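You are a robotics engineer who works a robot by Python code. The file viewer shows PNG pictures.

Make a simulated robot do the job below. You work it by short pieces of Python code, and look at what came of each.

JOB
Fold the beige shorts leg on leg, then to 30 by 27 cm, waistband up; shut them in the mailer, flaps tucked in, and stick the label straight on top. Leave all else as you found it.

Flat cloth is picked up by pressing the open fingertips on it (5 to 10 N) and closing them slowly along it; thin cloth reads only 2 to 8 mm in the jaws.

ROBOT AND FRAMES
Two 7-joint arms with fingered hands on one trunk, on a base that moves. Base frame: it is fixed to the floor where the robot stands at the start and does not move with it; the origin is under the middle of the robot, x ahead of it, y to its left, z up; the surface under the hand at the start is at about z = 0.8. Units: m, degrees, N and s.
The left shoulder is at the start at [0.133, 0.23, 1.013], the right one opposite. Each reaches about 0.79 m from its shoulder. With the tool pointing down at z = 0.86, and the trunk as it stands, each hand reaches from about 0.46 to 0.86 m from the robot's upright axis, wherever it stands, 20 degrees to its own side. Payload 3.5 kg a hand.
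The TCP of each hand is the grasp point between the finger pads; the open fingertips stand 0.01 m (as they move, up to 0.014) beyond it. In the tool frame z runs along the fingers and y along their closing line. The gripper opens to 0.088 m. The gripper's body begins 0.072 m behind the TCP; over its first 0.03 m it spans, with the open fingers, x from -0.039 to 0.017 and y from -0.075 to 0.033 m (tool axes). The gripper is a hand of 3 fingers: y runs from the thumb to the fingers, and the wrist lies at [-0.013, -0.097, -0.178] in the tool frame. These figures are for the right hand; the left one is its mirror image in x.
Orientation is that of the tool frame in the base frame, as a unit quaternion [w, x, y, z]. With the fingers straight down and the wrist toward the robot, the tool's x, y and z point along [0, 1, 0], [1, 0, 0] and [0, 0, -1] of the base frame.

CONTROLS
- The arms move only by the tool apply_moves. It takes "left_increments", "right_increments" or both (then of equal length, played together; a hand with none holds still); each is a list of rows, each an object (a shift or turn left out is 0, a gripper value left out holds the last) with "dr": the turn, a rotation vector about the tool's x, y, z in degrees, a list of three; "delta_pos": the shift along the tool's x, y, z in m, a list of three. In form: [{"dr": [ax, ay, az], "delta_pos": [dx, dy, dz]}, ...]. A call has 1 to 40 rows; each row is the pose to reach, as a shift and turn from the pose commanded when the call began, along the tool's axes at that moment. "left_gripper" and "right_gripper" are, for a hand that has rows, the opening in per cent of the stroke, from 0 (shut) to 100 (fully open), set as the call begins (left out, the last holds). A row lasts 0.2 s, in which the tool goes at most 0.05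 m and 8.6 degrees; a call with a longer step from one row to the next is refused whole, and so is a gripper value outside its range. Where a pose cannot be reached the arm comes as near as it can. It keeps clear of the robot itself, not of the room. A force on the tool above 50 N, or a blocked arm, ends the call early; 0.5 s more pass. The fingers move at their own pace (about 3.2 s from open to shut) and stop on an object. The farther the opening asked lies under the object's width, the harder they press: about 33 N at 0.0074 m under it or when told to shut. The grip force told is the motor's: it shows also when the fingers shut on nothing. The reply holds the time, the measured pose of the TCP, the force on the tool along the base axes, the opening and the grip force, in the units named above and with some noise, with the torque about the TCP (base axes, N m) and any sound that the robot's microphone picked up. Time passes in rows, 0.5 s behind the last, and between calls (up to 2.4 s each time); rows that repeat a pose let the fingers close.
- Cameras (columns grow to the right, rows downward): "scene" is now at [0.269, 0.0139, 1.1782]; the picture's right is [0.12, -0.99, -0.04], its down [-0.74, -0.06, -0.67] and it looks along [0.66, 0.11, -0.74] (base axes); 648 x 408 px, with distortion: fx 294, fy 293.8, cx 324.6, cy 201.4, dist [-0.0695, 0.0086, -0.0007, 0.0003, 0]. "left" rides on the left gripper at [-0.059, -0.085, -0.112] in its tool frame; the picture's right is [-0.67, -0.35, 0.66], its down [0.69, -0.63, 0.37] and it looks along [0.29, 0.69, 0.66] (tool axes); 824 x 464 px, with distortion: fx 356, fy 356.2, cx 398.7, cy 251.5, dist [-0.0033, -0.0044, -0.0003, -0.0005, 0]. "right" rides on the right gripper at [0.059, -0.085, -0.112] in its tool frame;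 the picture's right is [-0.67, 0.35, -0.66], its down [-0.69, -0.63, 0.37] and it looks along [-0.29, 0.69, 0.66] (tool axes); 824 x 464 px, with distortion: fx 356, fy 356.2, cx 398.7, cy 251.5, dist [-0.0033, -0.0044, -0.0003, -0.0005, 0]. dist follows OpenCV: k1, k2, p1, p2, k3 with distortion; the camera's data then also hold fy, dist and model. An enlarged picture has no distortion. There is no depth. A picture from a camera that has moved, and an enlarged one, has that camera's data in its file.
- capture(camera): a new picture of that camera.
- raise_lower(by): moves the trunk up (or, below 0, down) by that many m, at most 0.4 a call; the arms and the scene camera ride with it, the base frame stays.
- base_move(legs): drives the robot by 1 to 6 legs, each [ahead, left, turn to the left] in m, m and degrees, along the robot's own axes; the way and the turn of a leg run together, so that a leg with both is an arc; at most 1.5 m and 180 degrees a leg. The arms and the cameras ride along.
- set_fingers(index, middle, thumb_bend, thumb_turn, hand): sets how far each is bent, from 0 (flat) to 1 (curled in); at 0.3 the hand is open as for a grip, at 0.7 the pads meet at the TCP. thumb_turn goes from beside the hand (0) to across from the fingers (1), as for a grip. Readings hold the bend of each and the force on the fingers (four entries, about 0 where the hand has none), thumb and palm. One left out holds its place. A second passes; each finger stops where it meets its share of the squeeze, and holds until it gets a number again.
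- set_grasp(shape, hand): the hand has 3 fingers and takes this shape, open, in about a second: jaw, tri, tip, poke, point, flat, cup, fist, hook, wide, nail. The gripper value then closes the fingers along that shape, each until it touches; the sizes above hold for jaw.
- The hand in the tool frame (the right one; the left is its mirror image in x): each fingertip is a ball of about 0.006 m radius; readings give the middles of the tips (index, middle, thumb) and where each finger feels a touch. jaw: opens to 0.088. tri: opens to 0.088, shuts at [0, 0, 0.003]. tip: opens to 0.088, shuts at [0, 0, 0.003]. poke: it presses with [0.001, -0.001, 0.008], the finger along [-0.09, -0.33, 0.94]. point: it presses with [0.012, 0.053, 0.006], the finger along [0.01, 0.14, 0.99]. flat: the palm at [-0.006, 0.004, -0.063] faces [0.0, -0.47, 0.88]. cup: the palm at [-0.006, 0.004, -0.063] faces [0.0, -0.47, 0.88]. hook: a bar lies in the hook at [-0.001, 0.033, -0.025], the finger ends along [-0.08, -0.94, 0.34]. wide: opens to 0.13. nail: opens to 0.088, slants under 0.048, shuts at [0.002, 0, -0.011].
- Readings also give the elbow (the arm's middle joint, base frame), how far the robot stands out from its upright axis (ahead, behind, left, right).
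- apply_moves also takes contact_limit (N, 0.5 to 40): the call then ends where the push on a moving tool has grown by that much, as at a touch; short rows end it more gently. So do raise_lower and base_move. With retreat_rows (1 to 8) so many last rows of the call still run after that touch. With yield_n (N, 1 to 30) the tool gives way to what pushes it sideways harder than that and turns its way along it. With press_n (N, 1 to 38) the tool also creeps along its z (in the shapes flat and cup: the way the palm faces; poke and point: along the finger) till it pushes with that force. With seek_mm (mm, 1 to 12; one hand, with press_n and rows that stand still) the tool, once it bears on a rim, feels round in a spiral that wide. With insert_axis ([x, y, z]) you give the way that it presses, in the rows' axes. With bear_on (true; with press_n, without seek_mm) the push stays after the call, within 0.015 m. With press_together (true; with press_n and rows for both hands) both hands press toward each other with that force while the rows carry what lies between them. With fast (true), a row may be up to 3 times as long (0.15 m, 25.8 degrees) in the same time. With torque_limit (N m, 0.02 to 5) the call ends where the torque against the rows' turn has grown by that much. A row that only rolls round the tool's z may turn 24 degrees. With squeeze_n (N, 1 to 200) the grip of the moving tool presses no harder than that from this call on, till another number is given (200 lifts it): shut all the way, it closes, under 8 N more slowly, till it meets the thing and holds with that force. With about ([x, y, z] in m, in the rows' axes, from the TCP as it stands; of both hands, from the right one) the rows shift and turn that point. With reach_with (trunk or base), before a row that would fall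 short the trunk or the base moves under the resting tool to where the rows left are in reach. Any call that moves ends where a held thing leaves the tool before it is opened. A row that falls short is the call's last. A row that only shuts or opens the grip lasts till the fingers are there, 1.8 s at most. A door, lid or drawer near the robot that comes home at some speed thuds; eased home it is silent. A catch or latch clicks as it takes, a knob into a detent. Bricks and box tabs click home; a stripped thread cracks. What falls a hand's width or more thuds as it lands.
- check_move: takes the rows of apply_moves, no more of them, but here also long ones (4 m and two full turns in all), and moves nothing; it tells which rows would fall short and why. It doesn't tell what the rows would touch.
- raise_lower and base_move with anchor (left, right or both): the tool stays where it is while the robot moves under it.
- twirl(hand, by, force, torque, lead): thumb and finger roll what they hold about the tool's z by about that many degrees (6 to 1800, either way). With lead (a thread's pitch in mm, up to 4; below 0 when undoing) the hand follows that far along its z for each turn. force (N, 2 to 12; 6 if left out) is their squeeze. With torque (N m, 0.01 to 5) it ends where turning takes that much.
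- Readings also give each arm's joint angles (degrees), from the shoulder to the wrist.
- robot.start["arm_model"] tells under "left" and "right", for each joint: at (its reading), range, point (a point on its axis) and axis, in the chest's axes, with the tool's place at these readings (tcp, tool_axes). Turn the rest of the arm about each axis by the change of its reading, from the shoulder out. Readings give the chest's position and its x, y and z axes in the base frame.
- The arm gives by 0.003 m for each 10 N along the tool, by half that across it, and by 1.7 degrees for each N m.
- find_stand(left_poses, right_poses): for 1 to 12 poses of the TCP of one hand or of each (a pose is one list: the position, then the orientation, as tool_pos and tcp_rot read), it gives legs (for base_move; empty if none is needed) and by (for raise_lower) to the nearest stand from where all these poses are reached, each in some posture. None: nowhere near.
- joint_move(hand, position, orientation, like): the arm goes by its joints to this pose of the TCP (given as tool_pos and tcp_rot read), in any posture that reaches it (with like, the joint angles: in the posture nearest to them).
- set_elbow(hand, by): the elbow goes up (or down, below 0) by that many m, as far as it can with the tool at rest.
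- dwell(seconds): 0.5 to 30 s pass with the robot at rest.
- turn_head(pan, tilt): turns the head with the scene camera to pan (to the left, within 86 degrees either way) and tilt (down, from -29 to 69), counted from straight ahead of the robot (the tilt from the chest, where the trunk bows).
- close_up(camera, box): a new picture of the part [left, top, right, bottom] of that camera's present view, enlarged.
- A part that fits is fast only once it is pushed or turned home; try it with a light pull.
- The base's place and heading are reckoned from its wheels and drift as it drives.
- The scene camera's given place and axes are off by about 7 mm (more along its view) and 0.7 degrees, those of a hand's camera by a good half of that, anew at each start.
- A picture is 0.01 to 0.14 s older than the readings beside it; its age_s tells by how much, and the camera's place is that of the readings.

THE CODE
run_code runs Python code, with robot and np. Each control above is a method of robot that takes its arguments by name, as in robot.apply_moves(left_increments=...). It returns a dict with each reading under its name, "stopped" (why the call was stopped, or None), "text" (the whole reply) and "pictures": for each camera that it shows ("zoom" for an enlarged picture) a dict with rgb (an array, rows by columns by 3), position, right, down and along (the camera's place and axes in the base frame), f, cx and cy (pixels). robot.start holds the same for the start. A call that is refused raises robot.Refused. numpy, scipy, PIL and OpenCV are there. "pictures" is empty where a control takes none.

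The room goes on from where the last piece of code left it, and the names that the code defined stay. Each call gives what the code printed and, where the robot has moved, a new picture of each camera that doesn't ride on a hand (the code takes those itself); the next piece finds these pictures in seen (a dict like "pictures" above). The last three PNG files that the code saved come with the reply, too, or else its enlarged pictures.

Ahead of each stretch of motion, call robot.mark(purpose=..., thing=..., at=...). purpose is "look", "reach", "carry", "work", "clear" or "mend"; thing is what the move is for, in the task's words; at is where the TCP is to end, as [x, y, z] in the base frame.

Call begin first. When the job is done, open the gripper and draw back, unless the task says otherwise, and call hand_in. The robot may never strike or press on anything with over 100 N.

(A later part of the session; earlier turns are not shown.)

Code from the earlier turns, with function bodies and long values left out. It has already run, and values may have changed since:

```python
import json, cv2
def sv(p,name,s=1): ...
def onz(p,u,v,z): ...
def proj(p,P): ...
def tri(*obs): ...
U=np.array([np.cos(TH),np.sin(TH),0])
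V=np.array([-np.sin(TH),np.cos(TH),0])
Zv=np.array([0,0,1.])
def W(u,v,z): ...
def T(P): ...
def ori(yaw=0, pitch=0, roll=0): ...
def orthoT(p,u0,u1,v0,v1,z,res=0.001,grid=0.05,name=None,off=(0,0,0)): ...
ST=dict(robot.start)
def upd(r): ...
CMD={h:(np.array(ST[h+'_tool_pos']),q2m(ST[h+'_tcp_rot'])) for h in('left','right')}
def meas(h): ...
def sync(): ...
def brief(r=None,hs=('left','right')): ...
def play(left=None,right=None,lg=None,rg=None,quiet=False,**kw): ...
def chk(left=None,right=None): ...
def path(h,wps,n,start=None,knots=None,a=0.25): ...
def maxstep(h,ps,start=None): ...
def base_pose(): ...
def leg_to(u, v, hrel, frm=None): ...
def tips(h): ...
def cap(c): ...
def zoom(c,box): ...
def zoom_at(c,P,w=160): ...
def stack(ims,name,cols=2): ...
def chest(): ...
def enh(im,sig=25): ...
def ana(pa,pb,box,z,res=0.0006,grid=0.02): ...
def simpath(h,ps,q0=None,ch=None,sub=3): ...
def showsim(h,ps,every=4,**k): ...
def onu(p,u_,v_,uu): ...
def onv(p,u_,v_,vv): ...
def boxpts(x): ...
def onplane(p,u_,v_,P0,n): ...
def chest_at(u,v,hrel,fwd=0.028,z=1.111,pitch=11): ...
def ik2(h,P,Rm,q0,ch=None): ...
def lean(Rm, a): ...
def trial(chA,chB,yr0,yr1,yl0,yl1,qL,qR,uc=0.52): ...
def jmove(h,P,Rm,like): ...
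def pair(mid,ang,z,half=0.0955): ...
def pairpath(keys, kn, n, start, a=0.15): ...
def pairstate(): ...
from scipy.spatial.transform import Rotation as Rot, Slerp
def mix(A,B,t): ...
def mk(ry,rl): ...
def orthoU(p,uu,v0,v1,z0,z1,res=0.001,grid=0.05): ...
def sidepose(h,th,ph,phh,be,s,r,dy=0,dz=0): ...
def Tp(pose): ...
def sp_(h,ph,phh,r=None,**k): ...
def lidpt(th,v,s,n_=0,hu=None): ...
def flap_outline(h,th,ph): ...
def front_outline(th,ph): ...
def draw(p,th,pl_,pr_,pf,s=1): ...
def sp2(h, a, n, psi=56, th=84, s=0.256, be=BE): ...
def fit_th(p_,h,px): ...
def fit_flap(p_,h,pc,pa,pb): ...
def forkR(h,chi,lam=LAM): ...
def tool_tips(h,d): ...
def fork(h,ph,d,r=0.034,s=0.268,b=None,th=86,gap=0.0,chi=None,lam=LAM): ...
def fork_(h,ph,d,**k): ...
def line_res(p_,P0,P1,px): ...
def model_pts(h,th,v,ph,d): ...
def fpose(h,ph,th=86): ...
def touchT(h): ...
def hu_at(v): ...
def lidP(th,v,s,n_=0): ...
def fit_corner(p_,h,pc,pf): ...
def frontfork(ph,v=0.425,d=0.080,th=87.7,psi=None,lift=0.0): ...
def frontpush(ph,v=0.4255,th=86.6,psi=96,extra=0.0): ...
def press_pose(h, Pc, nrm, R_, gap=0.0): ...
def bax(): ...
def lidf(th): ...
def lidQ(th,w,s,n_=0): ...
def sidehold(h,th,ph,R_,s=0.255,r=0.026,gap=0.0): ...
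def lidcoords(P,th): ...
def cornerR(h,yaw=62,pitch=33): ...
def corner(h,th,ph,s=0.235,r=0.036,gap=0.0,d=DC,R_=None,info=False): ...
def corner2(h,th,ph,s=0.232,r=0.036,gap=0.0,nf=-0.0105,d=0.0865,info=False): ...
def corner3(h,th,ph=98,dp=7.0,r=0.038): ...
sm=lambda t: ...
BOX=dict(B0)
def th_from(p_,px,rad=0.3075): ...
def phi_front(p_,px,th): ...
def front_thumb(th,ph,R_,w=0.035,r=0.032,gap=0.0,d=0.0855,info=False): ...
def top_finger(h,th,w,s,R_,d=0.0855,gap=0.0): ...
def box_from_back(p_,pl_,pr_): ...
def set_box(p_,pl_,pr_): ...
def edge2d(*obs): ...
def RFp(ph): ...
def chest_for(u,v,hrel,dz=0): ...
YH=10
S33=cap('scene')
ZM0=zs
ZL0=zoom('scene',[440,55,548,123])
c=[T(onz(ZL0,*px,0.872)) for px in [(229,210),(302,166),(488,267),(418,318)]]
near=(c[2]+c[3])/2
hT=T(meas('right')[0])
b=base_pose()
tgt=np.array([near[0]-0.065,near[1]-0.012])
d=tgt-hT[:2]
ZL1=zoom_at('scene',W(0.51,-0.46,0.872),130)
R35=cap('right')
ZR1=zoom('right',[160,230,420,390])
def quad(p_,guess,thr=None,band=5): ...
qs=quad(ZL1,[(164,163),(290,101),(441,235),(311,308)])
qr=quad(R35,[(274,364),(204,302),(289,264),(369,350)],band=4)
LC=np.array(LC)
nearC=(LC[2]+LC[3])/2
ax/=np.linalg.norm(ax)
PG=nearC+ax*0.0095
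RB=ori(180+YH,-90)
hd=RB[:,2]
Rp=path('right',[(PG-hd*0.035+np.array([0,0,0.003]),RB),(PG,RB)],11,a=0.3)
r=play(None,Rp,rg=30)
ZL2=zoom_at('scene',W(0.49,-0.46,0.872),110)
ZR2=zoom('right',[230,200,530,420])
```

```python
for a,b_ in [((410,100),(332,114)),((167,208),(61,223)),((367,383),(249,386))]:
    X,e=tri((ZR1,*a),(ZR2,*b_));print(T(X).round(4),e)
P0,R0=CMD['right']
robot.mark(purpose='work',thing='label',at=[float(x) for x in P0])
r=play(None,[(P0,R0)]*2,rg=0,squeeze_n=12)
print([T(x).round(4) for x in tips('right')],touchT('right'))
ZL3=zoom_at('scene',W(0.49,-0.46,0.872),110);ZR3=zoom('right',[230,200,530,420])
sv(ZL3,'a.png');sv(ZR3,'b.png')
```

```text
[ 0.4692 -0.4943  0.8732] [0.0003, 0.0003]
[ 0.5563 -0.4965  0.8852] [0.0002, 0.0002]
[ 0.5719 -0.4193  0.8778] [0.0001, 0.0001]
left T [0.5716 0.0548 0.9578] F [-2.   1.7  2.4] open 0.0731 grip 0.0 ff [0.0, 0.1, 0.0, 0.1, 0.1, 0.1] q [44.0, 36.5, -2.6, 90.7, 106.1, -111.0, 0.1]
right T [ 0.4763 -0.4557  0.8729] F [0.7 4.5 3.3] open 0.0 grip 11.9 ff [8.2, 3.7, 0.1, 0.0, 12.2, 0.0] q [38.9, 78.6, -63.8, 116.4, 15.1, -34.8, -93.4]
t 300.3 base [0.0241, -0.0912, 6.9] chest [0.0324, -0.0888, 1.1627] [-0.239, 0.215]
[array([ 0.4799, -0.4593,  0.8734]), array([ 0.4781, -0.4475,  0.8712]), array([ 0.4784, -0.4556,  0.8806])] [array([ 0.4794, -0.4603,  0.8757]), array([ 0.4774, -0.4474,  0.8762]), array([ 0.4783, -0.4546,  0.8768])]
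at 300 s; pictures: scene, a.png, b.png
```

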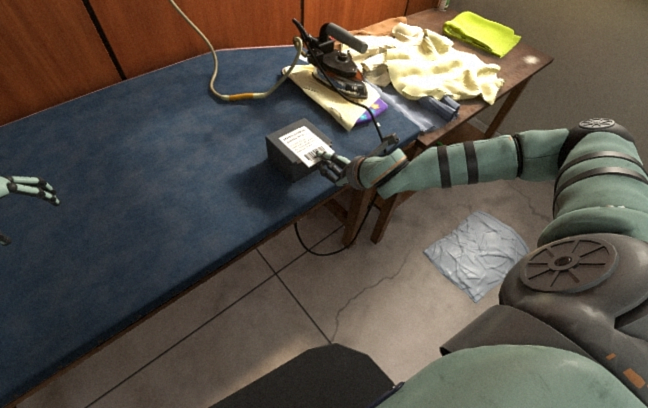

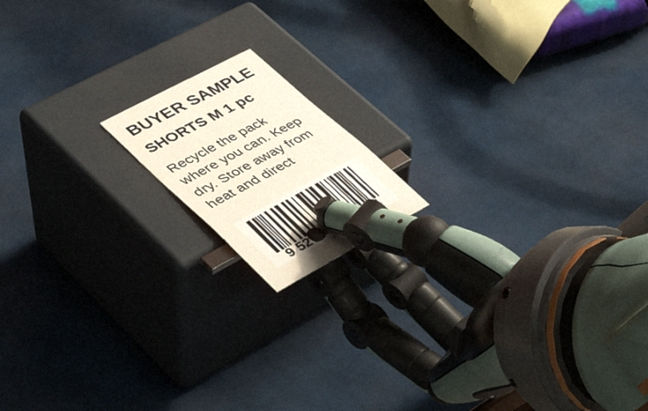

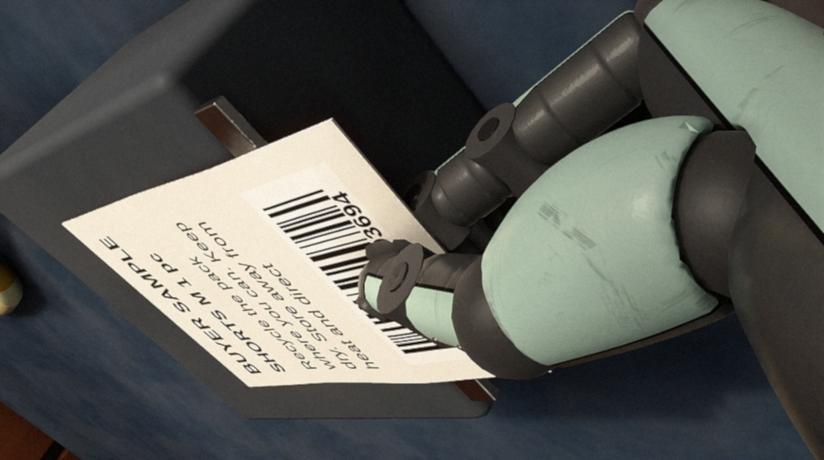

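```python
P0,R0=CMD['right']
cross=np.cross(Zv,ax)
def tiltR(R_,a,c=None):
    return Rot.from_rotvec((cross if c is None else c)*np.radians(a)).as_matrix()@R_
print(T(tiltR(RB,15)[:,2]))
P1=P0+ax*0.005+np.array([0,0,0.028])
Rp=path('right',[(P0+np.array([0,0,0.012]),tiltR(RB,7)),(P1,tiltR(RB,17))],7,a=0.25)
robot.mark(purpose='work',thing='label',at=[float(x) for x in P1])
r=play(None,Rp,contact_limit=7)
print([T(x).round(4) for x in tips('right')],touchT('right'))
ZL4=zoom_at('scene',W(0.51,-0.46,0.885),110);ZR4=zoom('right',[200,180,530,420])
sv(ZL4,'a.png');sv(ZR4,'b.png')
```

```text
[ 0.9511  0.1726 -0.2562]
left T [0.5716 0.055  0.9577] F [-1.9  1.4  2.1] open 0.0731 grip 0.1 ff [0.0, 0.1, 0.0, 0.0, 0.0, 0.1] q [44.0, 36.5, -2.6, 90.7, 106.1, -111.0, 0.1]
right T [ 0.4803 -0.4557  0.9007] F [2.  2.1 1. ] open 0.0 grip 11.6 ff [8.1, 3.8, 0.0, 0.0, 12.1, 0.0] q [64.9, 83.9, -80.6, 117.3, 61.1, -41.6, -115.7]
t 302.1 base [0.0241, -0.0913, 6.9] chest [0.0325, -0.0885, 1.1627] [-0.239, 0.215]
[array([ 0.4839, -0.4594,  0.9002]), array([ 0.4808, -0.4462,  0.8995]), array([ 0.4846, -0.4556,  0.9074])] [array([ 0.4855, -0.4598,  0.9036]), array([ 0.4825, -0.4461,  0.9028]), array([ 0.4845, -0.4565,  0.9034])]
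at 302 s; pictures: scene, a.png, b.png
```

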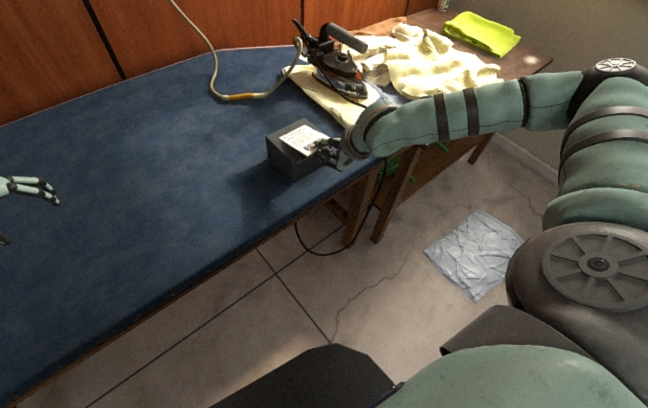

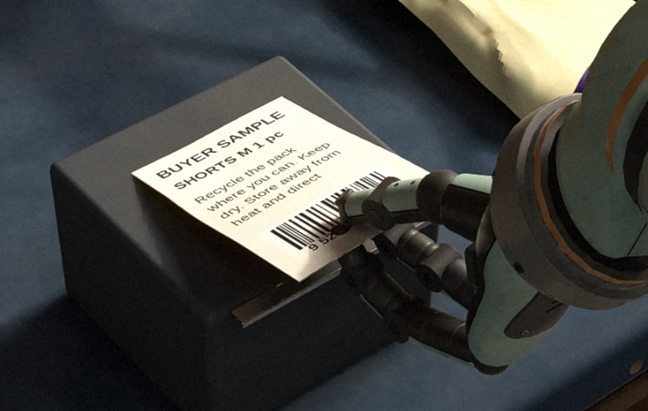

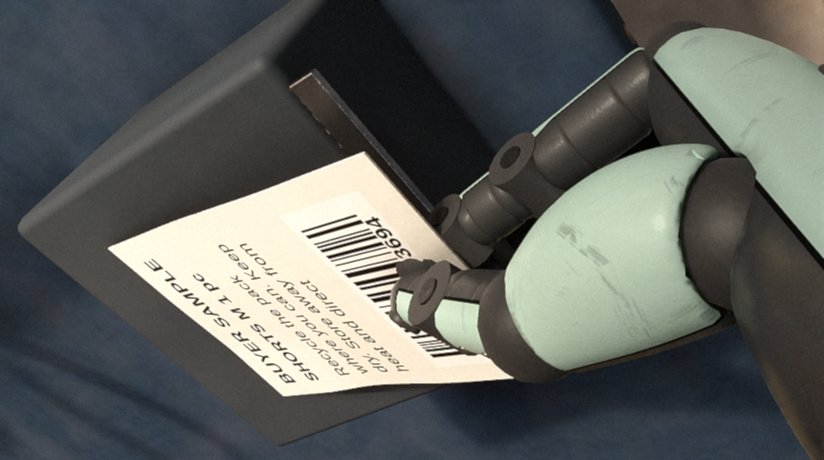

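```python
p_,Rm=meas('right')
for a,b_ in [((132,171),(283,396)),((281,96),(108,248))]:
    X,e=tri((ZL4,*a),(ZR4,*b_));print(T(X).round(4),e,'tool',(Rm.T@(X-p_)).round(4))
print('near L',T(onz(ZL4,301,281,0.906)).round(4),'near R',T(onz(ZR4,364,152,0.906)).round(4))
# dispenser check
print(T(onz(ZL4,49,165,0.87)).round(4),T(onz(ZL3,20,109,0.87)).round(4),T(onz(ZL4,281,55,0.87)).round(4),T(onz(ZL3,251,2,0.87)).round(4))
print(T(ST['right_elbow']))
```

```text
[ 0.5822 -0.4158  0.8729] [0.0002, 0.0002] tool [-0.0211 -0.0036  0.1109]
[ 0.585  -0.4919  0.8742] [0.0002, 0.0002] tool [ 0.0543 -0.0045  0.1   ]
near L [ 0.4677 -0.4163  0.906 ] near R [ 0.4745 -0.4933  0.906 ]
[ 0.6065 -0.3915  0.87  ] [ 0.6075 -0.3928  0.87  ] [ 0.6107 -0.5104  0.87  ] [ 0.6103 -0.5102  0.87  ]
[ 0.1271 -0.6231  1.175 ]
at 302 s; pictures: none, as the robot has not moved
```

```python
P0,R0=CMD['right']
P1=P0+ax*0.004+np.array([0,0,0.05])
Rp=path('right',[(P0+ax*0.004+np.array([0,0,0.02]),R0),(P1,R0)],8,a=0.25)
robot.mark(purpose='work',thing='label',at=[float(x) for x in P1])
r=play(None,Rp,contact_limit=6)
print([T(x).round(4) for x in tips('right')],touchT('right'))
ZL5=zoom_at('scene',W(0.52,-0.46,0.91),120);ZR5=zoom('right',[200,180,530,420])
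sv(ZL5,'a.png');sv(ZR5,'b.png')
```

```text
left T [0.5715 0.0551 0.9577] F [-1.8  1.4  2. ] open 0.0731 grip 0.2 ff [0.0, 0.1, 0.0, 0.1, 0.1, 0.1] q [44.0, 36.5, -2.6, 90.7, 106.1, -111.0, 0.1]
right T [ 0.4843 -0.4555  0.9509] F [1.3 1.1 1.1] open 0.0 grip 12.0 ff [7.8, 4.3, 0.0, 0.0, 11.9, 0.0] q [71.4, 87.8, -79.8, 119.9, 72.5, -45.5, -120.1]
t 304.7 base [0.0241, -0.0913, 6.9] chest [0.0324, -0.0886, 1.1627] [-0.239, 0.215]
[array([ 0.4878, -0.4622,  0.9499]), array([ 0.4849, -0.4459,  0.9497]), array([ 0.4889, -0.456 ,  0.9567])] [array([ 0.4894, -0.4624,  0.9528]), array([ 0.4868, -0.4465,  0.9529]), array([ 0.4878, -0.4556,  0.9533])]
at 305 s; pictures: scene, a.png, b.png
```

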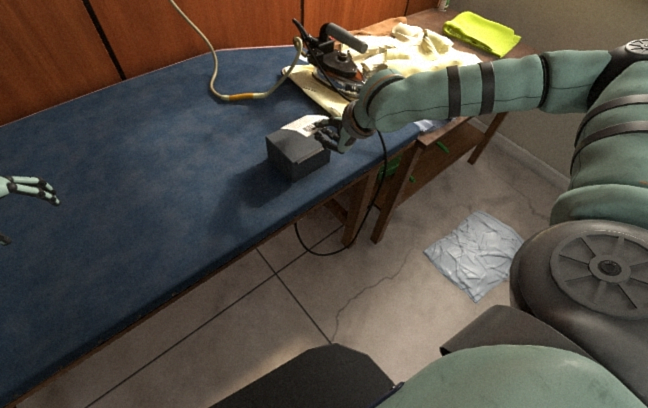

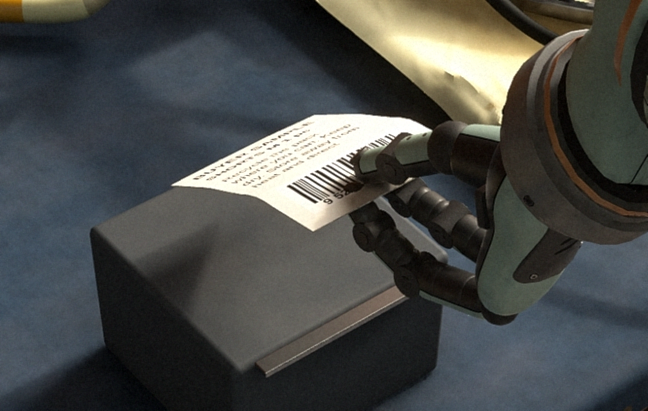

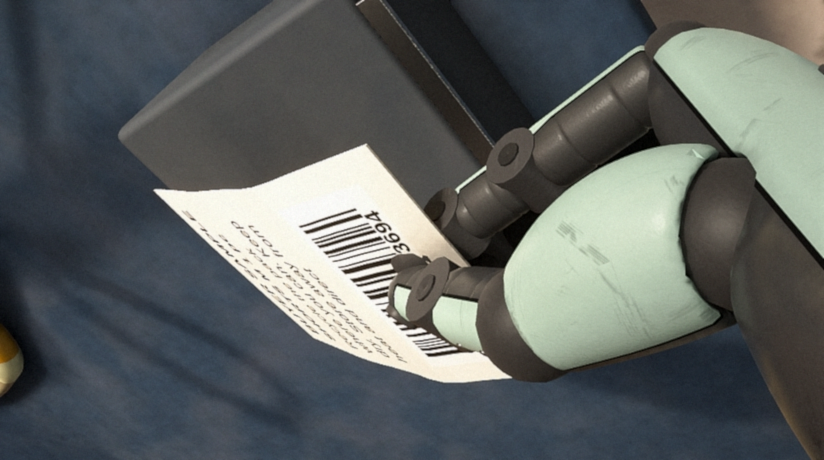

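```python
p_,Rm=meas('right')
FE=[]
for a,b_ in [((172,185),(313,337)),((314,114),(153,189))]:
    X,e=tri((ZL5,*a),(ZR5,*b_));FE.append(X);print(T(X).round(4),e,'tool',(Rm.T@(X-p_)).round(4))
print(np.linalg.norm(FE[0]-FE[1]),np.degrees(np.arctan2(-(FE[0]-FE[1])@U,(FE[0]-FE[1])@V)))
print(T(onz(ZL5,91,228,0.87)).round(4))
za=zoom_at('scene',W(0.52,-0.46,0.94),70);zb=zoom('right',[240,230,440,400]);pl=cap('left')
stack([za,zb,pl],'a.png')
```

```text
[ 0.5783 -0.4188  0.9025] [0.0006, 0.0006] tool [-0.0186  0.0186  0.1088]
[ 0.5803 -0.4954  0.9046] [0.0001, 0.0001] tool [0.0571 0.0169 0.097 ]
0.07661467829628242 1.4975788841737847
[ 0.6063 -0.3924  0.87  ]
at 305 s; pictures: a.png
```

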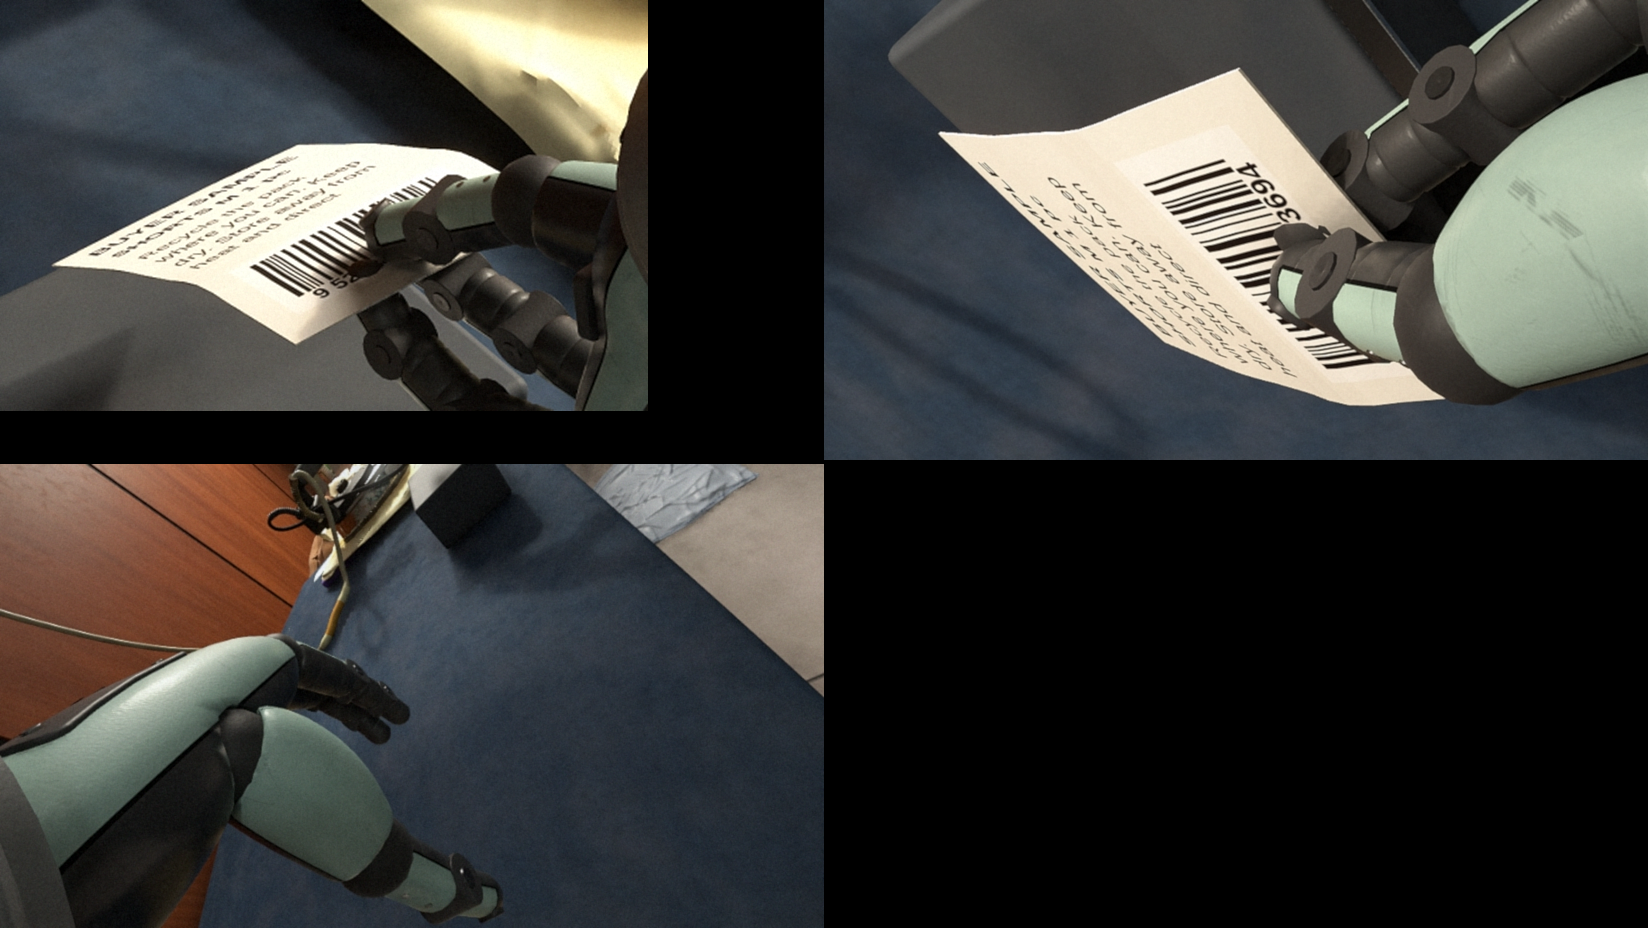

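```python
FEt=[Rm.T@(X-p_) for X in FE];RH0=Rm.copy()
print('wood',T(onz(S33,88,322,0.0)).round(2),T(onz(S33,75,380,0.0)).round(2))
b=base_pose();d=np.array([0.115,0.55])-b[:2];hT=T(meas('right')[0])
robot.mark(purpose='carry',thing='label',at=[float(x) for x in W(hT[0]+d[0],hT[1]+d[1],hT[2])])
r=upd(robot.turn_head(pan=5,tilt=52))
r=upd(robot.base_move(legs=[leg_to(0.115,0.55,b[2])]));sync();brief(r);print(base_pose())
S36=cap('scene');ZM1=zoom('scene',[180,85,480,275]);ZR6=zoom('right',[200,180,530,420]);ZL6=zoom_at('scene',meas('right')[0]+U*0.04,120)
sv(ZM1,'a.png');stack([ZR6,ZL6],'b.png')
```

```text
wood [0.51 1.6  0.  ] [0.27 1.58 0.  ]
left T [0.6928 0.6911 0.9579] F [0.3 2.7 2.5] open 0.0731 grip 0.1 ff [0.0, 0.1, 0.1, 0.0, 0.0, 0.1] q [44.0, 36.5, -2.6, 90.7, 106.1, -111.0, 0.1]
right T [0.6004 0.1813 0.9503] F [1.3 2.8 1.9] open 0.0 grip 12.6 ff [8.0, 4.1, 0.1, 0.1, 12.0, 0.0] q [71.4, 87.8, -79.8, 119.7, 72.7, -45.2, -120.4]
t 309.9 base [-0.0284, 0.5607, 6.3] chest [-0.0181, 0.5623, 1.1627] [-0.239, 0.215]
[ 0.1177  0.5489 -8.7   ]
at 310 s; pictures: scene, a.png, b.png
```

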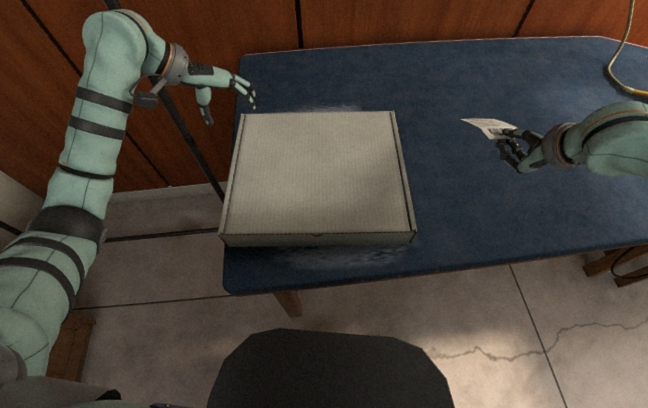

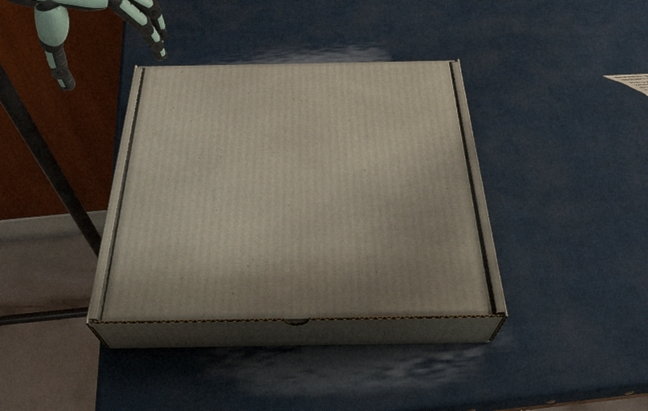

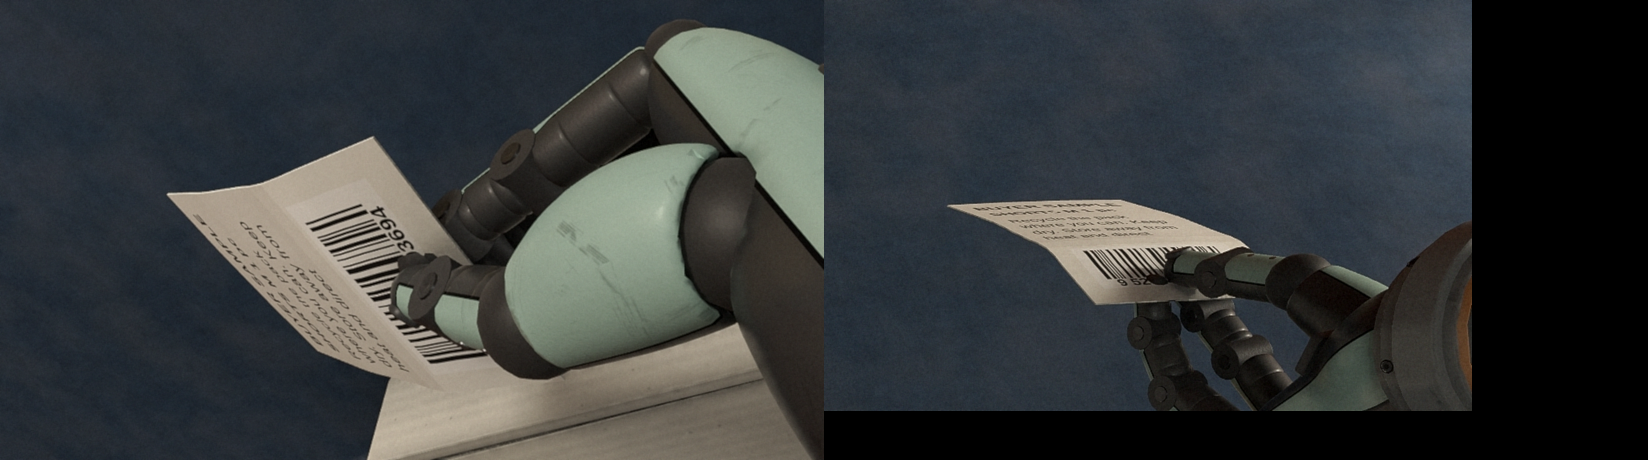

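```python
MC=np.array([T(onz(ZM1,*px,0.862)) for px in [(134,66),(459,60),(508,316),(86,321)]]);print(MC.round(4))
def yaws(c):
    c=np.array(c)[:,:2]  # far-left, far-right, near-right, near-left
    a=lambda d:np.degrees(np.arctan2(d[1],d[0]))
    return np.round([a(c[0]-c[3]),a(c[1]-c[2]),a(c[0]-c[1])-90,a(c[3]-c[2])-90],2),c.mean(0).round(4),[round(float(np.linalg.norm(c[i]-c[i-1])),4) for i in range(4)]
print(yaws(MC))
print(yaws([T(onz(ZM0,*px,0.862)) for px in [(157,65),(470,64),(508,318),(100,318)]]))
p_,Rm=meas('right')
obs={'FL':((947-824,205),(316,349)),'FR':((1143-824,199),(167,193))}
for k,(a,b_) in obs.items():
    X,e=tri((ZL6,*a),(ZR6,*b_));print(k,T(X).round(4),e,'tool',(Rm.T@(X-p_)).round(4))
print([T(x).round(4) for x in tips('right')],ST['right_fingertips'])
orthoT(ZM1,0.44,0.83,0.31,0.75,0.862,res=0.0006,name='a.png')
```

```text
[[0.7966 0.7054 0.862 ]
 [0.7765 0.3411 0.862 ]
 [0.4626 0.3582 0.862 ]
 [0.4844 0.7215 0.862 ]]
(array([-2.95, -3.11, -3.17, -3.42]), array([0.63  , 0.5316]), [0.3127, 0.3648, 0.3143, 0.3639])
(array([-3.5 , -3.76, -3.57, -3.37]), array([0.6344, 0.5309]), [0.314, 0.3629, 0.3128, 0.3614])
FL [0.6951 0.2204 0.9057] [0.0002, 0.0002] tool [-0.0217  0.015   0.1087]
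FR [0.6859 0.1422 0.9113] [0.0005, 0.0005] tool [0.0537 0.0127 0.0855]
[array([0.6041, 0.1764, 0.9488]), array([0.601 , 0.1909, 0.9491]), array([0.6049, 0.1806, 0.9561])] [[0.0055, 0.0004, 0.0031], [-0.0093, 0.0009, 0.0025], [0.0011, -0.0069, 0.0025]]
at 310 s; pictures: a.png
```

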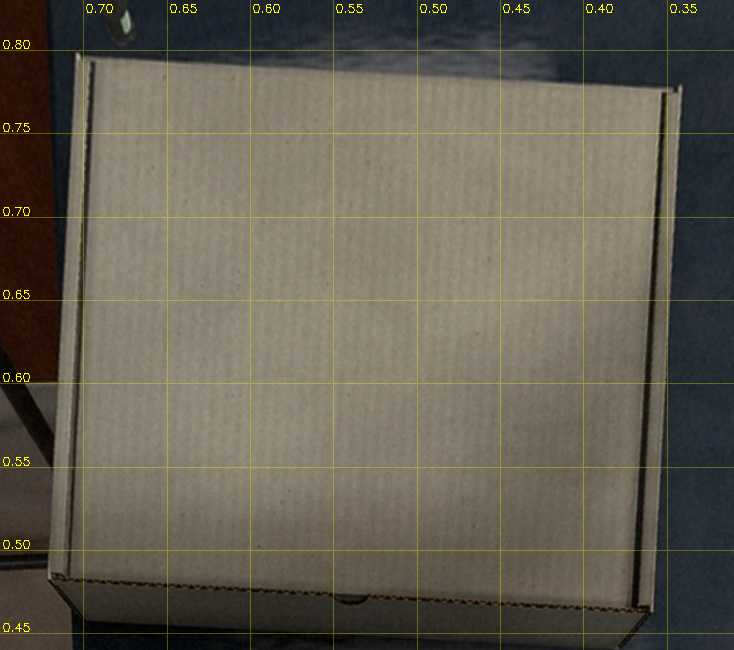

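```python
MY=-3.15;MCn=np.array([0.630,0.5316])
BOX.update(yaw=MY,u=MCn[0]+0.1555*np.cos(np.radians(MY)),v=MCn[1]+0.1555*np.sin(np.radians(MY)))
Ub,Vb=bax();C0=W(MCn[0],MCn[1],0)
P0,R0=CMD['right']
Rz=lambda a:Rot.from_euler('z',np.radians(a)).as_matrix()
R1=Rz(-5.6)@R0
P1=C0-Ub*0.045+Zv*0.932
Rp=path('right',[((P0+P1)/2+Zv*0.006,mix(R0,R1,0.5)),(P1,R1)],18,a=0.3)
RL=ori(MY-90,0)
PL1=C0+Ub*0.048+Zv*0.945
Lp=path('left',[(PL1,RL)],18,a=0.3)
print(maxstep('right',Rp),maxstep('left',Lp));t_=chk(Lp,Rp);showsim('right',Rp,every=6);showsim('left',Lp,every=9)
```

```text
(np.float64(0.0266), np.float64(0.42)) (np.float64(0.0123), np.float64(1.71))
every row is in reach
r 5 [ 74.  74. -79. 126.  65. -64. -94.] elbow [0.295 0.04  1.172] wrist [0.454 0.266 1.094] err 0.000
r 11 [ 82.  44. -82. 122.  68. -92. -62.] elbow [0.407 0.151 1.135] wrist [0.447 0.432 1.087] err 0.000
r 17 [  86.   24.  -83.  110.   72. -100.  -52.] elbow [0.442 0.248 1.121] wrist [0.443 0.532 1.076] err 0.000
l 8 [  52.   29.  -10.   84.  105. -113.   -3.] elbow [0.458 0.839 0.997] wrist [0.683 0.715 1.125] err 0.000
l 17 [  60.   20.  -16.   74.  103. -114.   -9.] elbow [0.478 0.777 1.014] wrist [0.696 0.625 1.123] err 0.000
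at 310 s; pictures: scene
```

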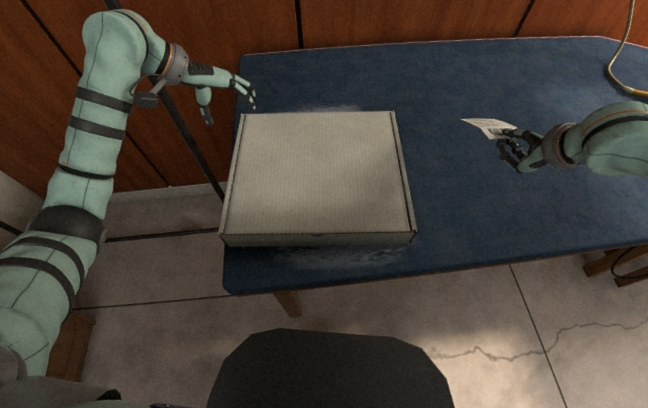

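```python
P1=C0-Ub*0.043+Zv*0.922
Pm=(P0+P1)/2;Pm[2]=0.948
Rp=path('right',[(Pm,mix(R0,R1,0.5)),(P1,R1)],18,a=0.3)
PL1=C0+Ub*0.046+Vb*0.045+Zv*0.94
Lp=path('left',[(PL1,RL)],18,a=0.3)
t_=chk(Lp,Rp);assert 'every' in t_
robot.mark(purpose='carry',thing='label',at=[float(x) for x in P1])
r=play(Lp,Rp,lg=50)
ZM2=zoom('scene',[180,85,480,275]);R37=cap('right');L37=cap('left')
sv(ZM2,'a.png');sv(R37,'b.png');sv(L37,'c.png')
```

```text
every row is in reach
left T [0.6786 0.5754 0.9401] F [1.5 2.  0.9] open 0.0441 grip 0.1 ff [0.0, 0.0, 0.0, 0.0, 0.0, 0.0] q [56.1, 25.2, -15.5, 79.0, 107.8, -116.2, -8.8]
right T [0.5881 0.536  0.9215] F [1.3 2.5 2.3] open 0.0 grip 11.9 ff [7.5, 4.4, 0.1, 0.0, 11.8, 0.1] q [84.9, 23.8, -84.1, 110.1, 70.1, -99.6, -51.3]
t 314.6 base [-0.0284, 0.5605, 6.3] chest [-0.018, 0.5648, 1.1633] [-0.239, 0.215]
at 315 s; pictures: scene, a.png, b.png, c.png
```

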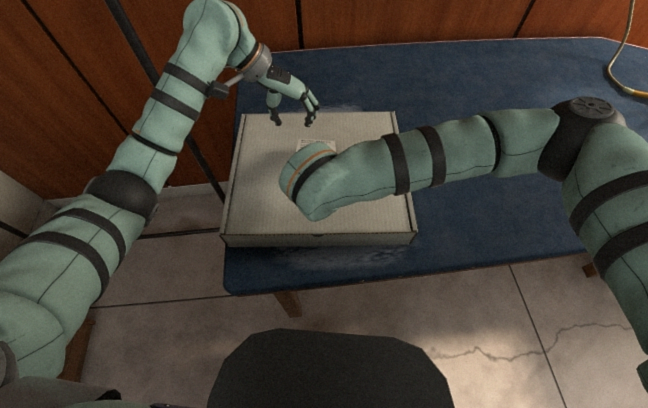

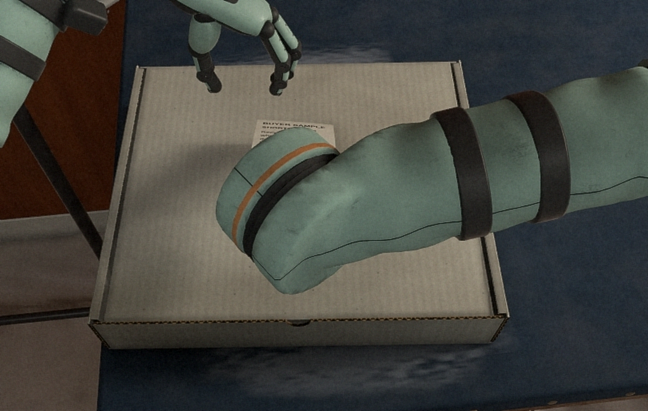

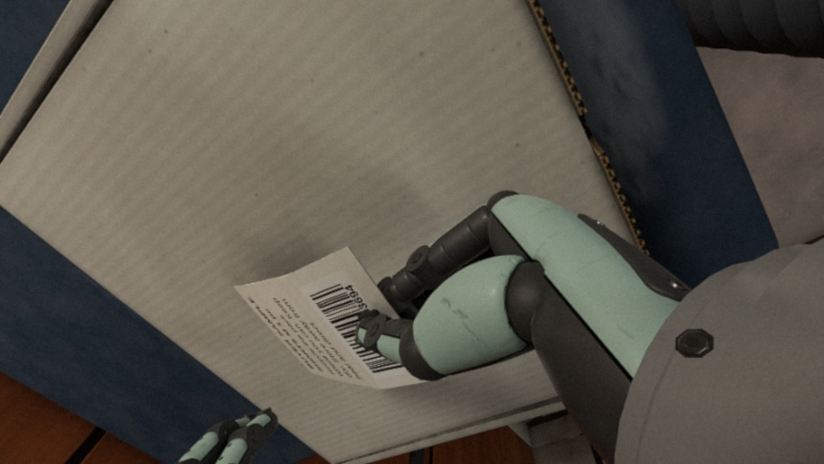

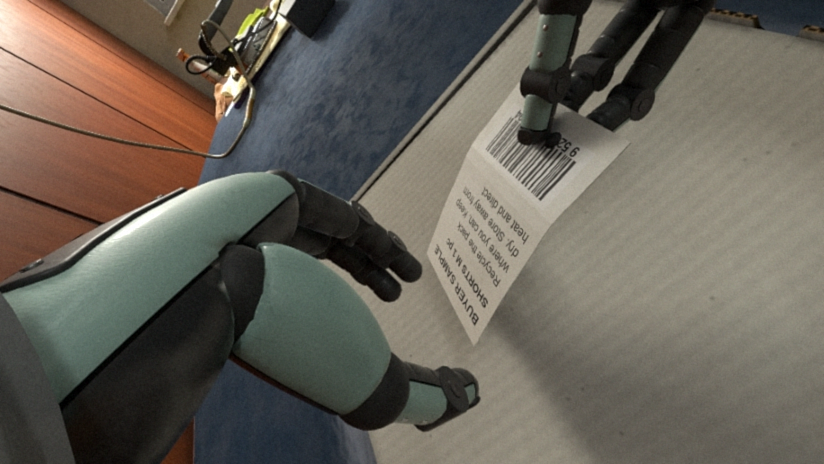

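```python
ZL7=zoom('left',[400,60,660,360]);ZR7=zoom('right',[210,230,470,400]);ZS7=zoom('scene',[275,120,360,170])
sv(ZL7,'a.png');sv(ZR7,'b.png');sv(ZS7,'c.png')
```

```text
at 315 s; pictures: a.png, b.png, c.png
```

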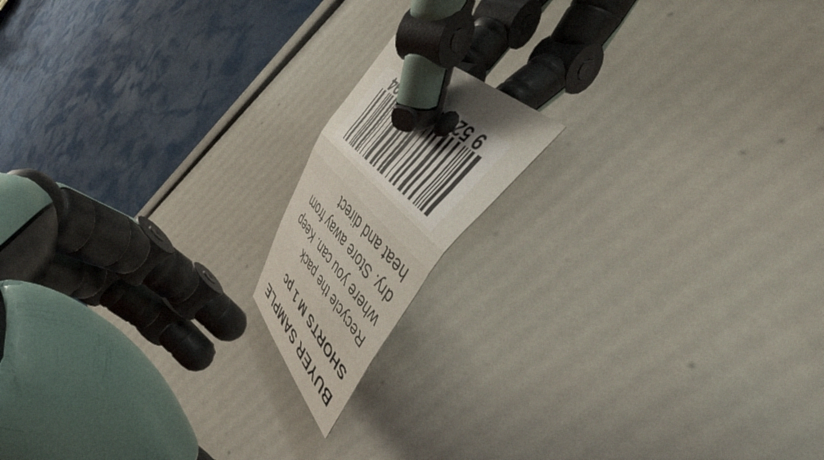

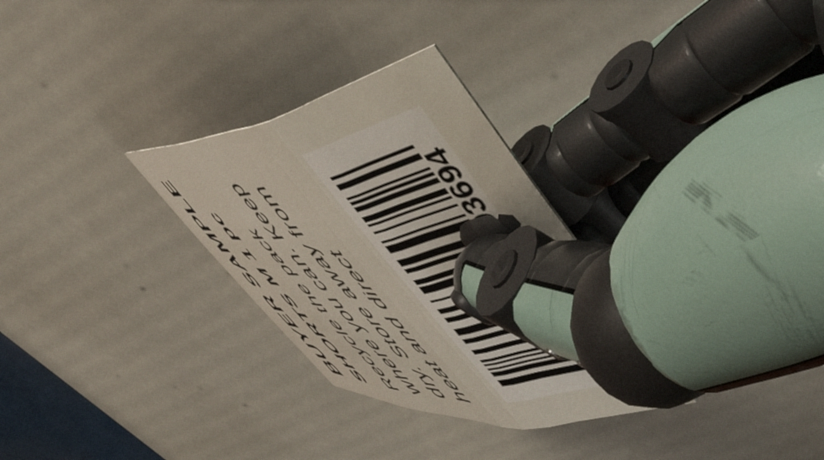

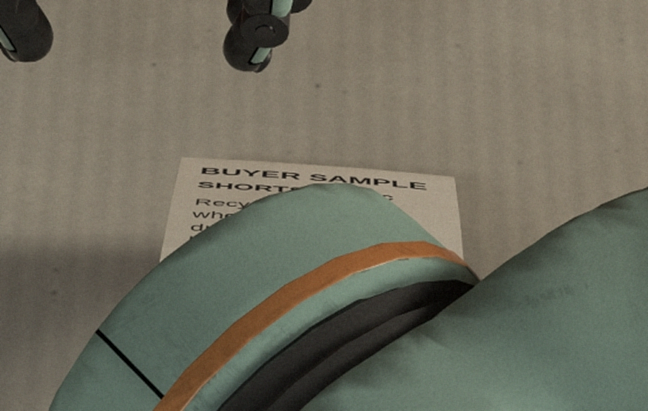

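```python
def M(P):
    d=np.array(P)-C0;return np.array([d@Ub,d@Vb,P[2]])
pts={'FL':[(ZL7,326,437),(ZR7,334,386),(ZS7,182,157)],'FR':[(ZL7,253,297),(ZR7,126,153),(ZS7,455,177)],
'kL':[(ZL7,443,253),(ZR7,523,429)],'kR':[(ZL7,322,131),(ZR7,276,119)],'NL':[(ZL7,565,127),(ZR7,695,402)],
'B':[(ZL7,329,406),(ZR7,352,383),(ZS7,202,167)],'barL':[(ZL7,427,215),(ZR7,503,385)],'barR':[(ZL7,344,139),(ZR7,333,179)]}
X_={}
for k,o in pts.items():
    X,e=tri(*o);X_[k]=X;print(k,M(X).round(4),e)
def edge(a,b):
    d=M(X_[a])-M(X_[b]);return 'len %.4f yaw %.1f roll %.1f'%(np.linalg.norm(d),np.degrees(np.arctan2(-d[0],d[1])),np.degrees(np.arctan2(d[2],np.hypot(*d[:2]))))
print(edge('FL','FR'),'|',edge('kL','kR'),'|',edge('barL','barR'))
print([M(x).round(4) for x in tips('right')])
```

```text
FL [0.0539 0.0389 0.884 ] [0.0012, 0.0017, 0.0011]
FR [ 0.0505 -0.0372  0.8781] [0.0002, 0.0009, 0.001]
kL [-0.014   0.038   0.9207] [0.0016, 0.0016]
kR [-0.0185 -0.0375  0.9158] [0.0002, 0.0002]
NL [-0.0516  0.0392  0.9283] [0.0021, 0.0021]
B [0.0438 0.0343 0.8903] [0.0003, 0.0006, 0.0008]
barL [-0.0186  0.0259  0.9213] [0.0015, 0.0015]
barR [-0.0207 -0.0242  0.9178] [0.0008, 0.0008]
len 0.0764 yaw -2.5 roll 4.4 | len 0.0758 yaw -3.5 roll 3.7 | len 0.0502 yaw -2.3 roll 4.0
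[array([-0.0386, -0.0026,  0.9191]), array([-0.0411,  0.0116,  0.9203]), array([-0.0381,  0.0014,  0.9265])]
at 315 s; pictures: none, as the robot has not moved
```

```python
P0,R0=CMD['right'];pin=P0+R0@np.array([0,-0.003,0.003])
dR=Rot.from_rotvec(Ub*np.radians(-4.0)).as_matrix()@Rz(2.7)
for k in ('FL','FR','kL','kR','NL'): print(k,M(pin+dR@(X_[k]-pin)).round(4))
farC=pin+dR@((X_['FL']+X_['FR'])/2-pin);sh=-M(farC)[1]*Vb+Ub*0.003
R1=dR@R0;Pa=pin+dR@(P0-pin)+sh
Pb=Pa.copy();Pb[2]=0.908
Pc=Pa.copy();Pc[2]=0.898
Rp=path('right',[(Pb,R1),(Pc,R1)],9,knots=[0,0.6,1],a=0.25)
PL2=C0+Ub*0.043+Zv*0.898
Lp=path('left',[(C0+Ub*0.044+Vb*0.012+Zv*0.925,RL),(PL2,RL)],9,a=0.3)
t_=chk(Lp,Rp);assert 'every' in t_
robot.mark(purpose='carry',thing='label',at=[float(x) for x in Pc])
r=play(Lp,Rp,contact_limit=8)
ZL8=zoom('left',[330,90,700,440]);ZR8=zoom('right',[190,230,490,430]);ZS8=zoom('scene',[270,120,366,180])
sv(ZL8,'a.png');sv(ZR8,'b.png');sv(ZS8,'c.png')
```

```text
FL [0.0521 0.0404 0.8812]
FR [ 0.0523 -0.036   0.8807]
kL [-0.0157  0.0388  0.9181]
kR [-0.0167 -0.037   0.9185]
NL [-0.0533  0.0388  0.9258]
every row is in reach
left T [0.6721 0.5297 0.8975] F [0.3 2.1 0.2] open 0.0441 grip 0.1 ff [0.1, 0.0, 0.0, 0.0, 0.0, 0.0] q [54.7, 17.6, -16.8, 74.8, 97.4, -110.0, -13.7]
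right T [0.5905 0.5328 0.898 ] F [2.4 2.3 3.2] open 0.0 grip 11.9 ff [7.4, 4.2, 0.0, 0.1, 11.4, 0.0] q [83.5, 23.0, -86.6, 107.8, 67.7, -97.9, -55.8]
t 318.0 base [-0.0284, 0.5605, 6.3] chest [-0.0179, 0.5646, 1.163] [-0.239, 0.215]
at 318 s; pictures: scene, a.png, b.png, c.png
```

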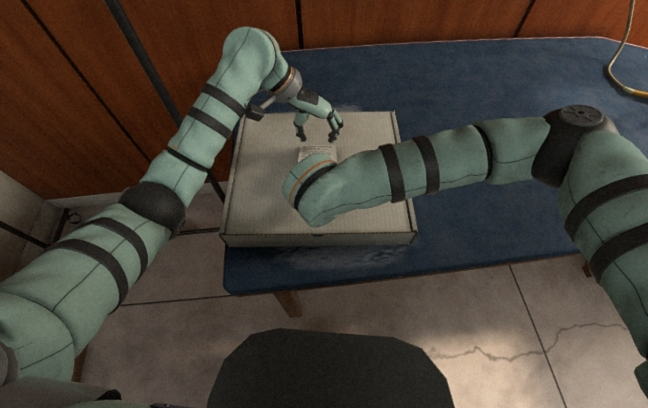

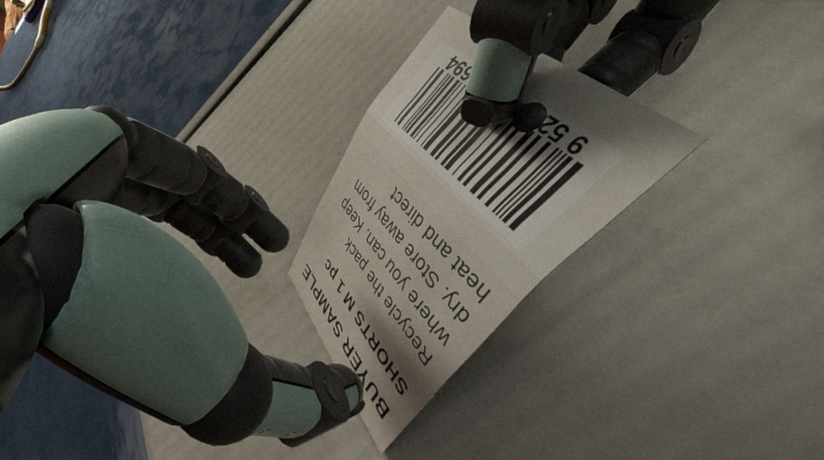

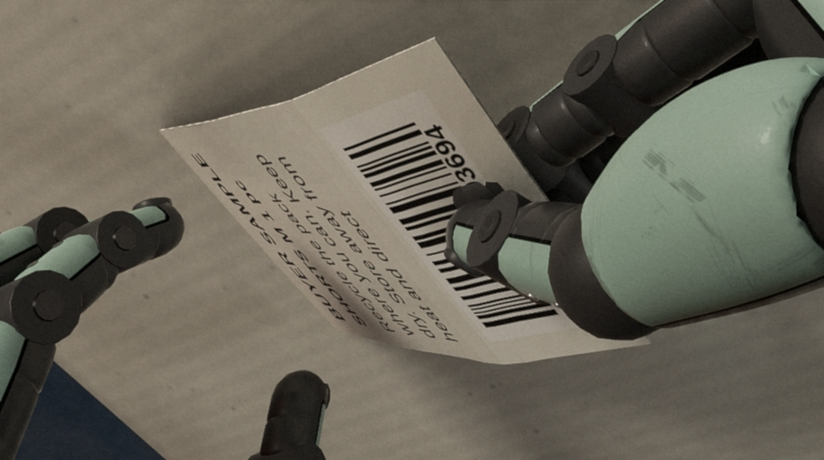

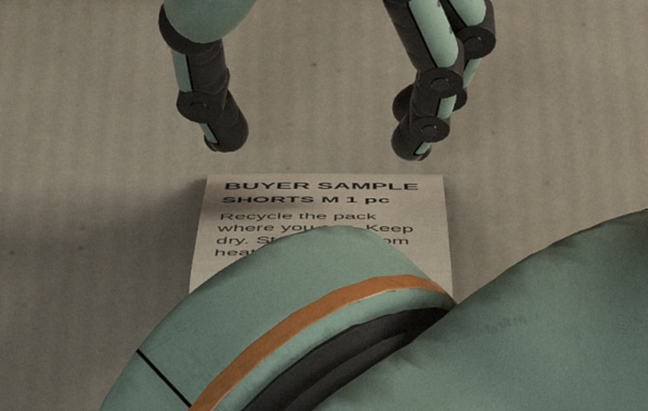

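```python
pts={'FL':[(ZL8,384,454),(ZS8,207,174)],'FR':[(ZL8,288,273),(ZR8,160,129),(ZS8,442,176)],
'kL':[(ZL8,533,287),(ZR8,502,364)],'kR':[(ZL8,366,115),(ZR8,298,98)],'NL':[(ZL8,707,139),(ZR8,650,342)],'NR':[(ZL8,448,6),(ZR8,434,37)],
'barL':[(ZL8,512,229),(ZR8,486,326)],'barR':[(ZL8,394,120),(ZR8,345,149)]}
X_={}
for k,o in pts.items():
    X,e=tri(*o);X_[k]=X;print(k,M(X).round(4),e)
print(edge('FL','FR'),'|',edge('kL','kR'),'|',edge('barL','barR'),'|',edge('NL','NR'))
a=M(onz(ZS8,207,174,0.862));b_=M(onz(ZS8,442,176,0.862));print(a,b_,np.degrees(np.arctan2(-(a-b_)[0],(a-b_)[1])))
a=M(onz(ZL8,384,454,0.862));b_=M(onz(ZL8,288,273,0.862));print(a,b_,np.degrees(np.arctan2(-(a-b_)[0],(a-b_)[1])))
ZM3=zoom('scene',[180,85,480,275]);print([M(onz(ZM3,*px,0.862)).round(4) for px in [(134,66),(459,60),(508,316),(86,321)]]);sv(ZM3,'a.png')
print([M(x).round(4) for x in tips('left')])
```

```text
FL [0.0553 0.0385 0.8601] [0.0007, 0.0007]
FR [ 0.0555 -0.0398  0.8583] [0.0003, 0.0011, 0.0013]
kL [-0.0108  0.037   0.8936] [0.0014, 0.0014]
kR [-0.0134 -0.0396  0.893 ] [0.0001, 0.0001]
NL [-0.0502  0.0371  0.9022] [0.0025, 0.0025]
NR [-0.0515 -0.0394  0.9021] [0.0012, 0.0012]
barL [-0.0165  0.0242  0.8958] [0.0018, 0.0018]
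barR [-0.0175 -0.0268  0.896 ] [0.0009, 0.0009]
len 0.0783 yaw 0.2 roll 1.3 | len 0.0767 yaw -2.0 roll 0.5 | len 0.0510 yaw -1.2 roll -0.3 | len 0.0765 yaw -0.9 roll 0.1
[0.0543 0.0378 0.862 ] [ 0.0518 -0.0384  0.862 ] -1.879412594483604
[0.0538 0.0395 0.862 ] [ 0.0538 -0.0372  0.862 ] -0.04271025667912207
[array([0.1569, 0.184 , 0.862 ]), array([ 0.1577, -0.1807,  0.862 ]), array([-0.1568, -0.181 ,  0.862 ]), array([-0.1554,  0.183 ,  0.862 ])]
[array([ 0.0376, -0.0265,  0.895 ]), array([ 0.0511, -0.0275,  0.8933]), array([0.0414, 0.0286, 0.8946])]
at 318 s; pictures: a.png
```

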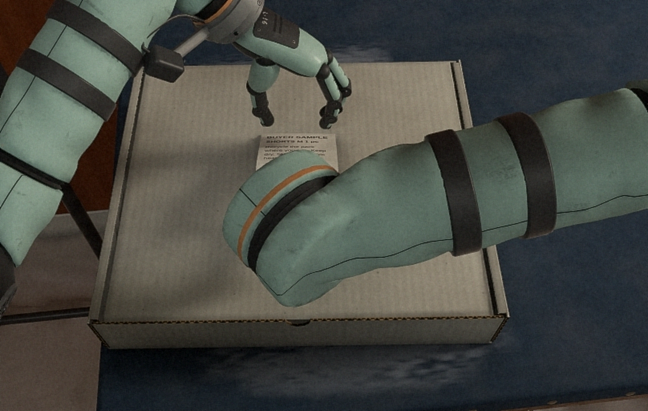

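```python
PL0,RL0=CMD['left']
PL3=PL0-Ub*0.003;PL3[2]=0.8645
Lp=path('left',[(PL3,RL0)],9,a=0.3)
robot.mark(purpose='work',thing='label',at=[float(x) for x in PL3])
r=play(Lp,None,contact_limit=7)
print([M(x).round(4) for x in tips('left')],touchT('left'))
ZL9=zoom('left',[330,60,700,440]);ZR9=zoom('right',[190,230,490,430]);ZS9=zoom('scene',[270,120,366,180])
sv(ZL9,'a.png');sv(ZR9,'b.png');sv(ZS9,'c.png')
```

```text
STOPPED stopped in row 9 (left hand): the force on the tool changed by as much as was asked; the commanded pose now lies on the row's line, as far along as the tool got
left T [0.6703 0.5305 0.8706] F [-0.5  1.4  1.5] open 0.0444 grip 0.0 ff [0.6, 0.3, 0.1, 0.0, 0.3, 0.1] q [52.5, 16.6, -17.1, 73.3, 94.4, -106.9, -17.9]
right T [0.5908 0.5332 0.8983] F [2.2 2.1 2.6] open 0.0 grip 11.9 ff [7.5, 4.2, 0.1, 0.0, 10.9, 0.0] q [83.6, 23.0, -86.6, 107.8, 67.8, -97.9, -55.9]
t 320.2 base [-0.0284, 0.5605, 6.3] chest [-0.0179, 0.5647, 1.163] [-0.24, 0.215]
[array([ 0.0359, -0.0266,  0.868 ]), array([ 0.0493, -0.0268,  0.8664]), array([0.04  , 0.0297, 0.8686])] [array([0.6605, 0.5006, 0.8605]), array([0.6744, 0.5018, 0.8599]), array([0.6691, 0.5636, 0.8606])]
at 320 s; pictures: scene, a.png, b.png, c.png
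```

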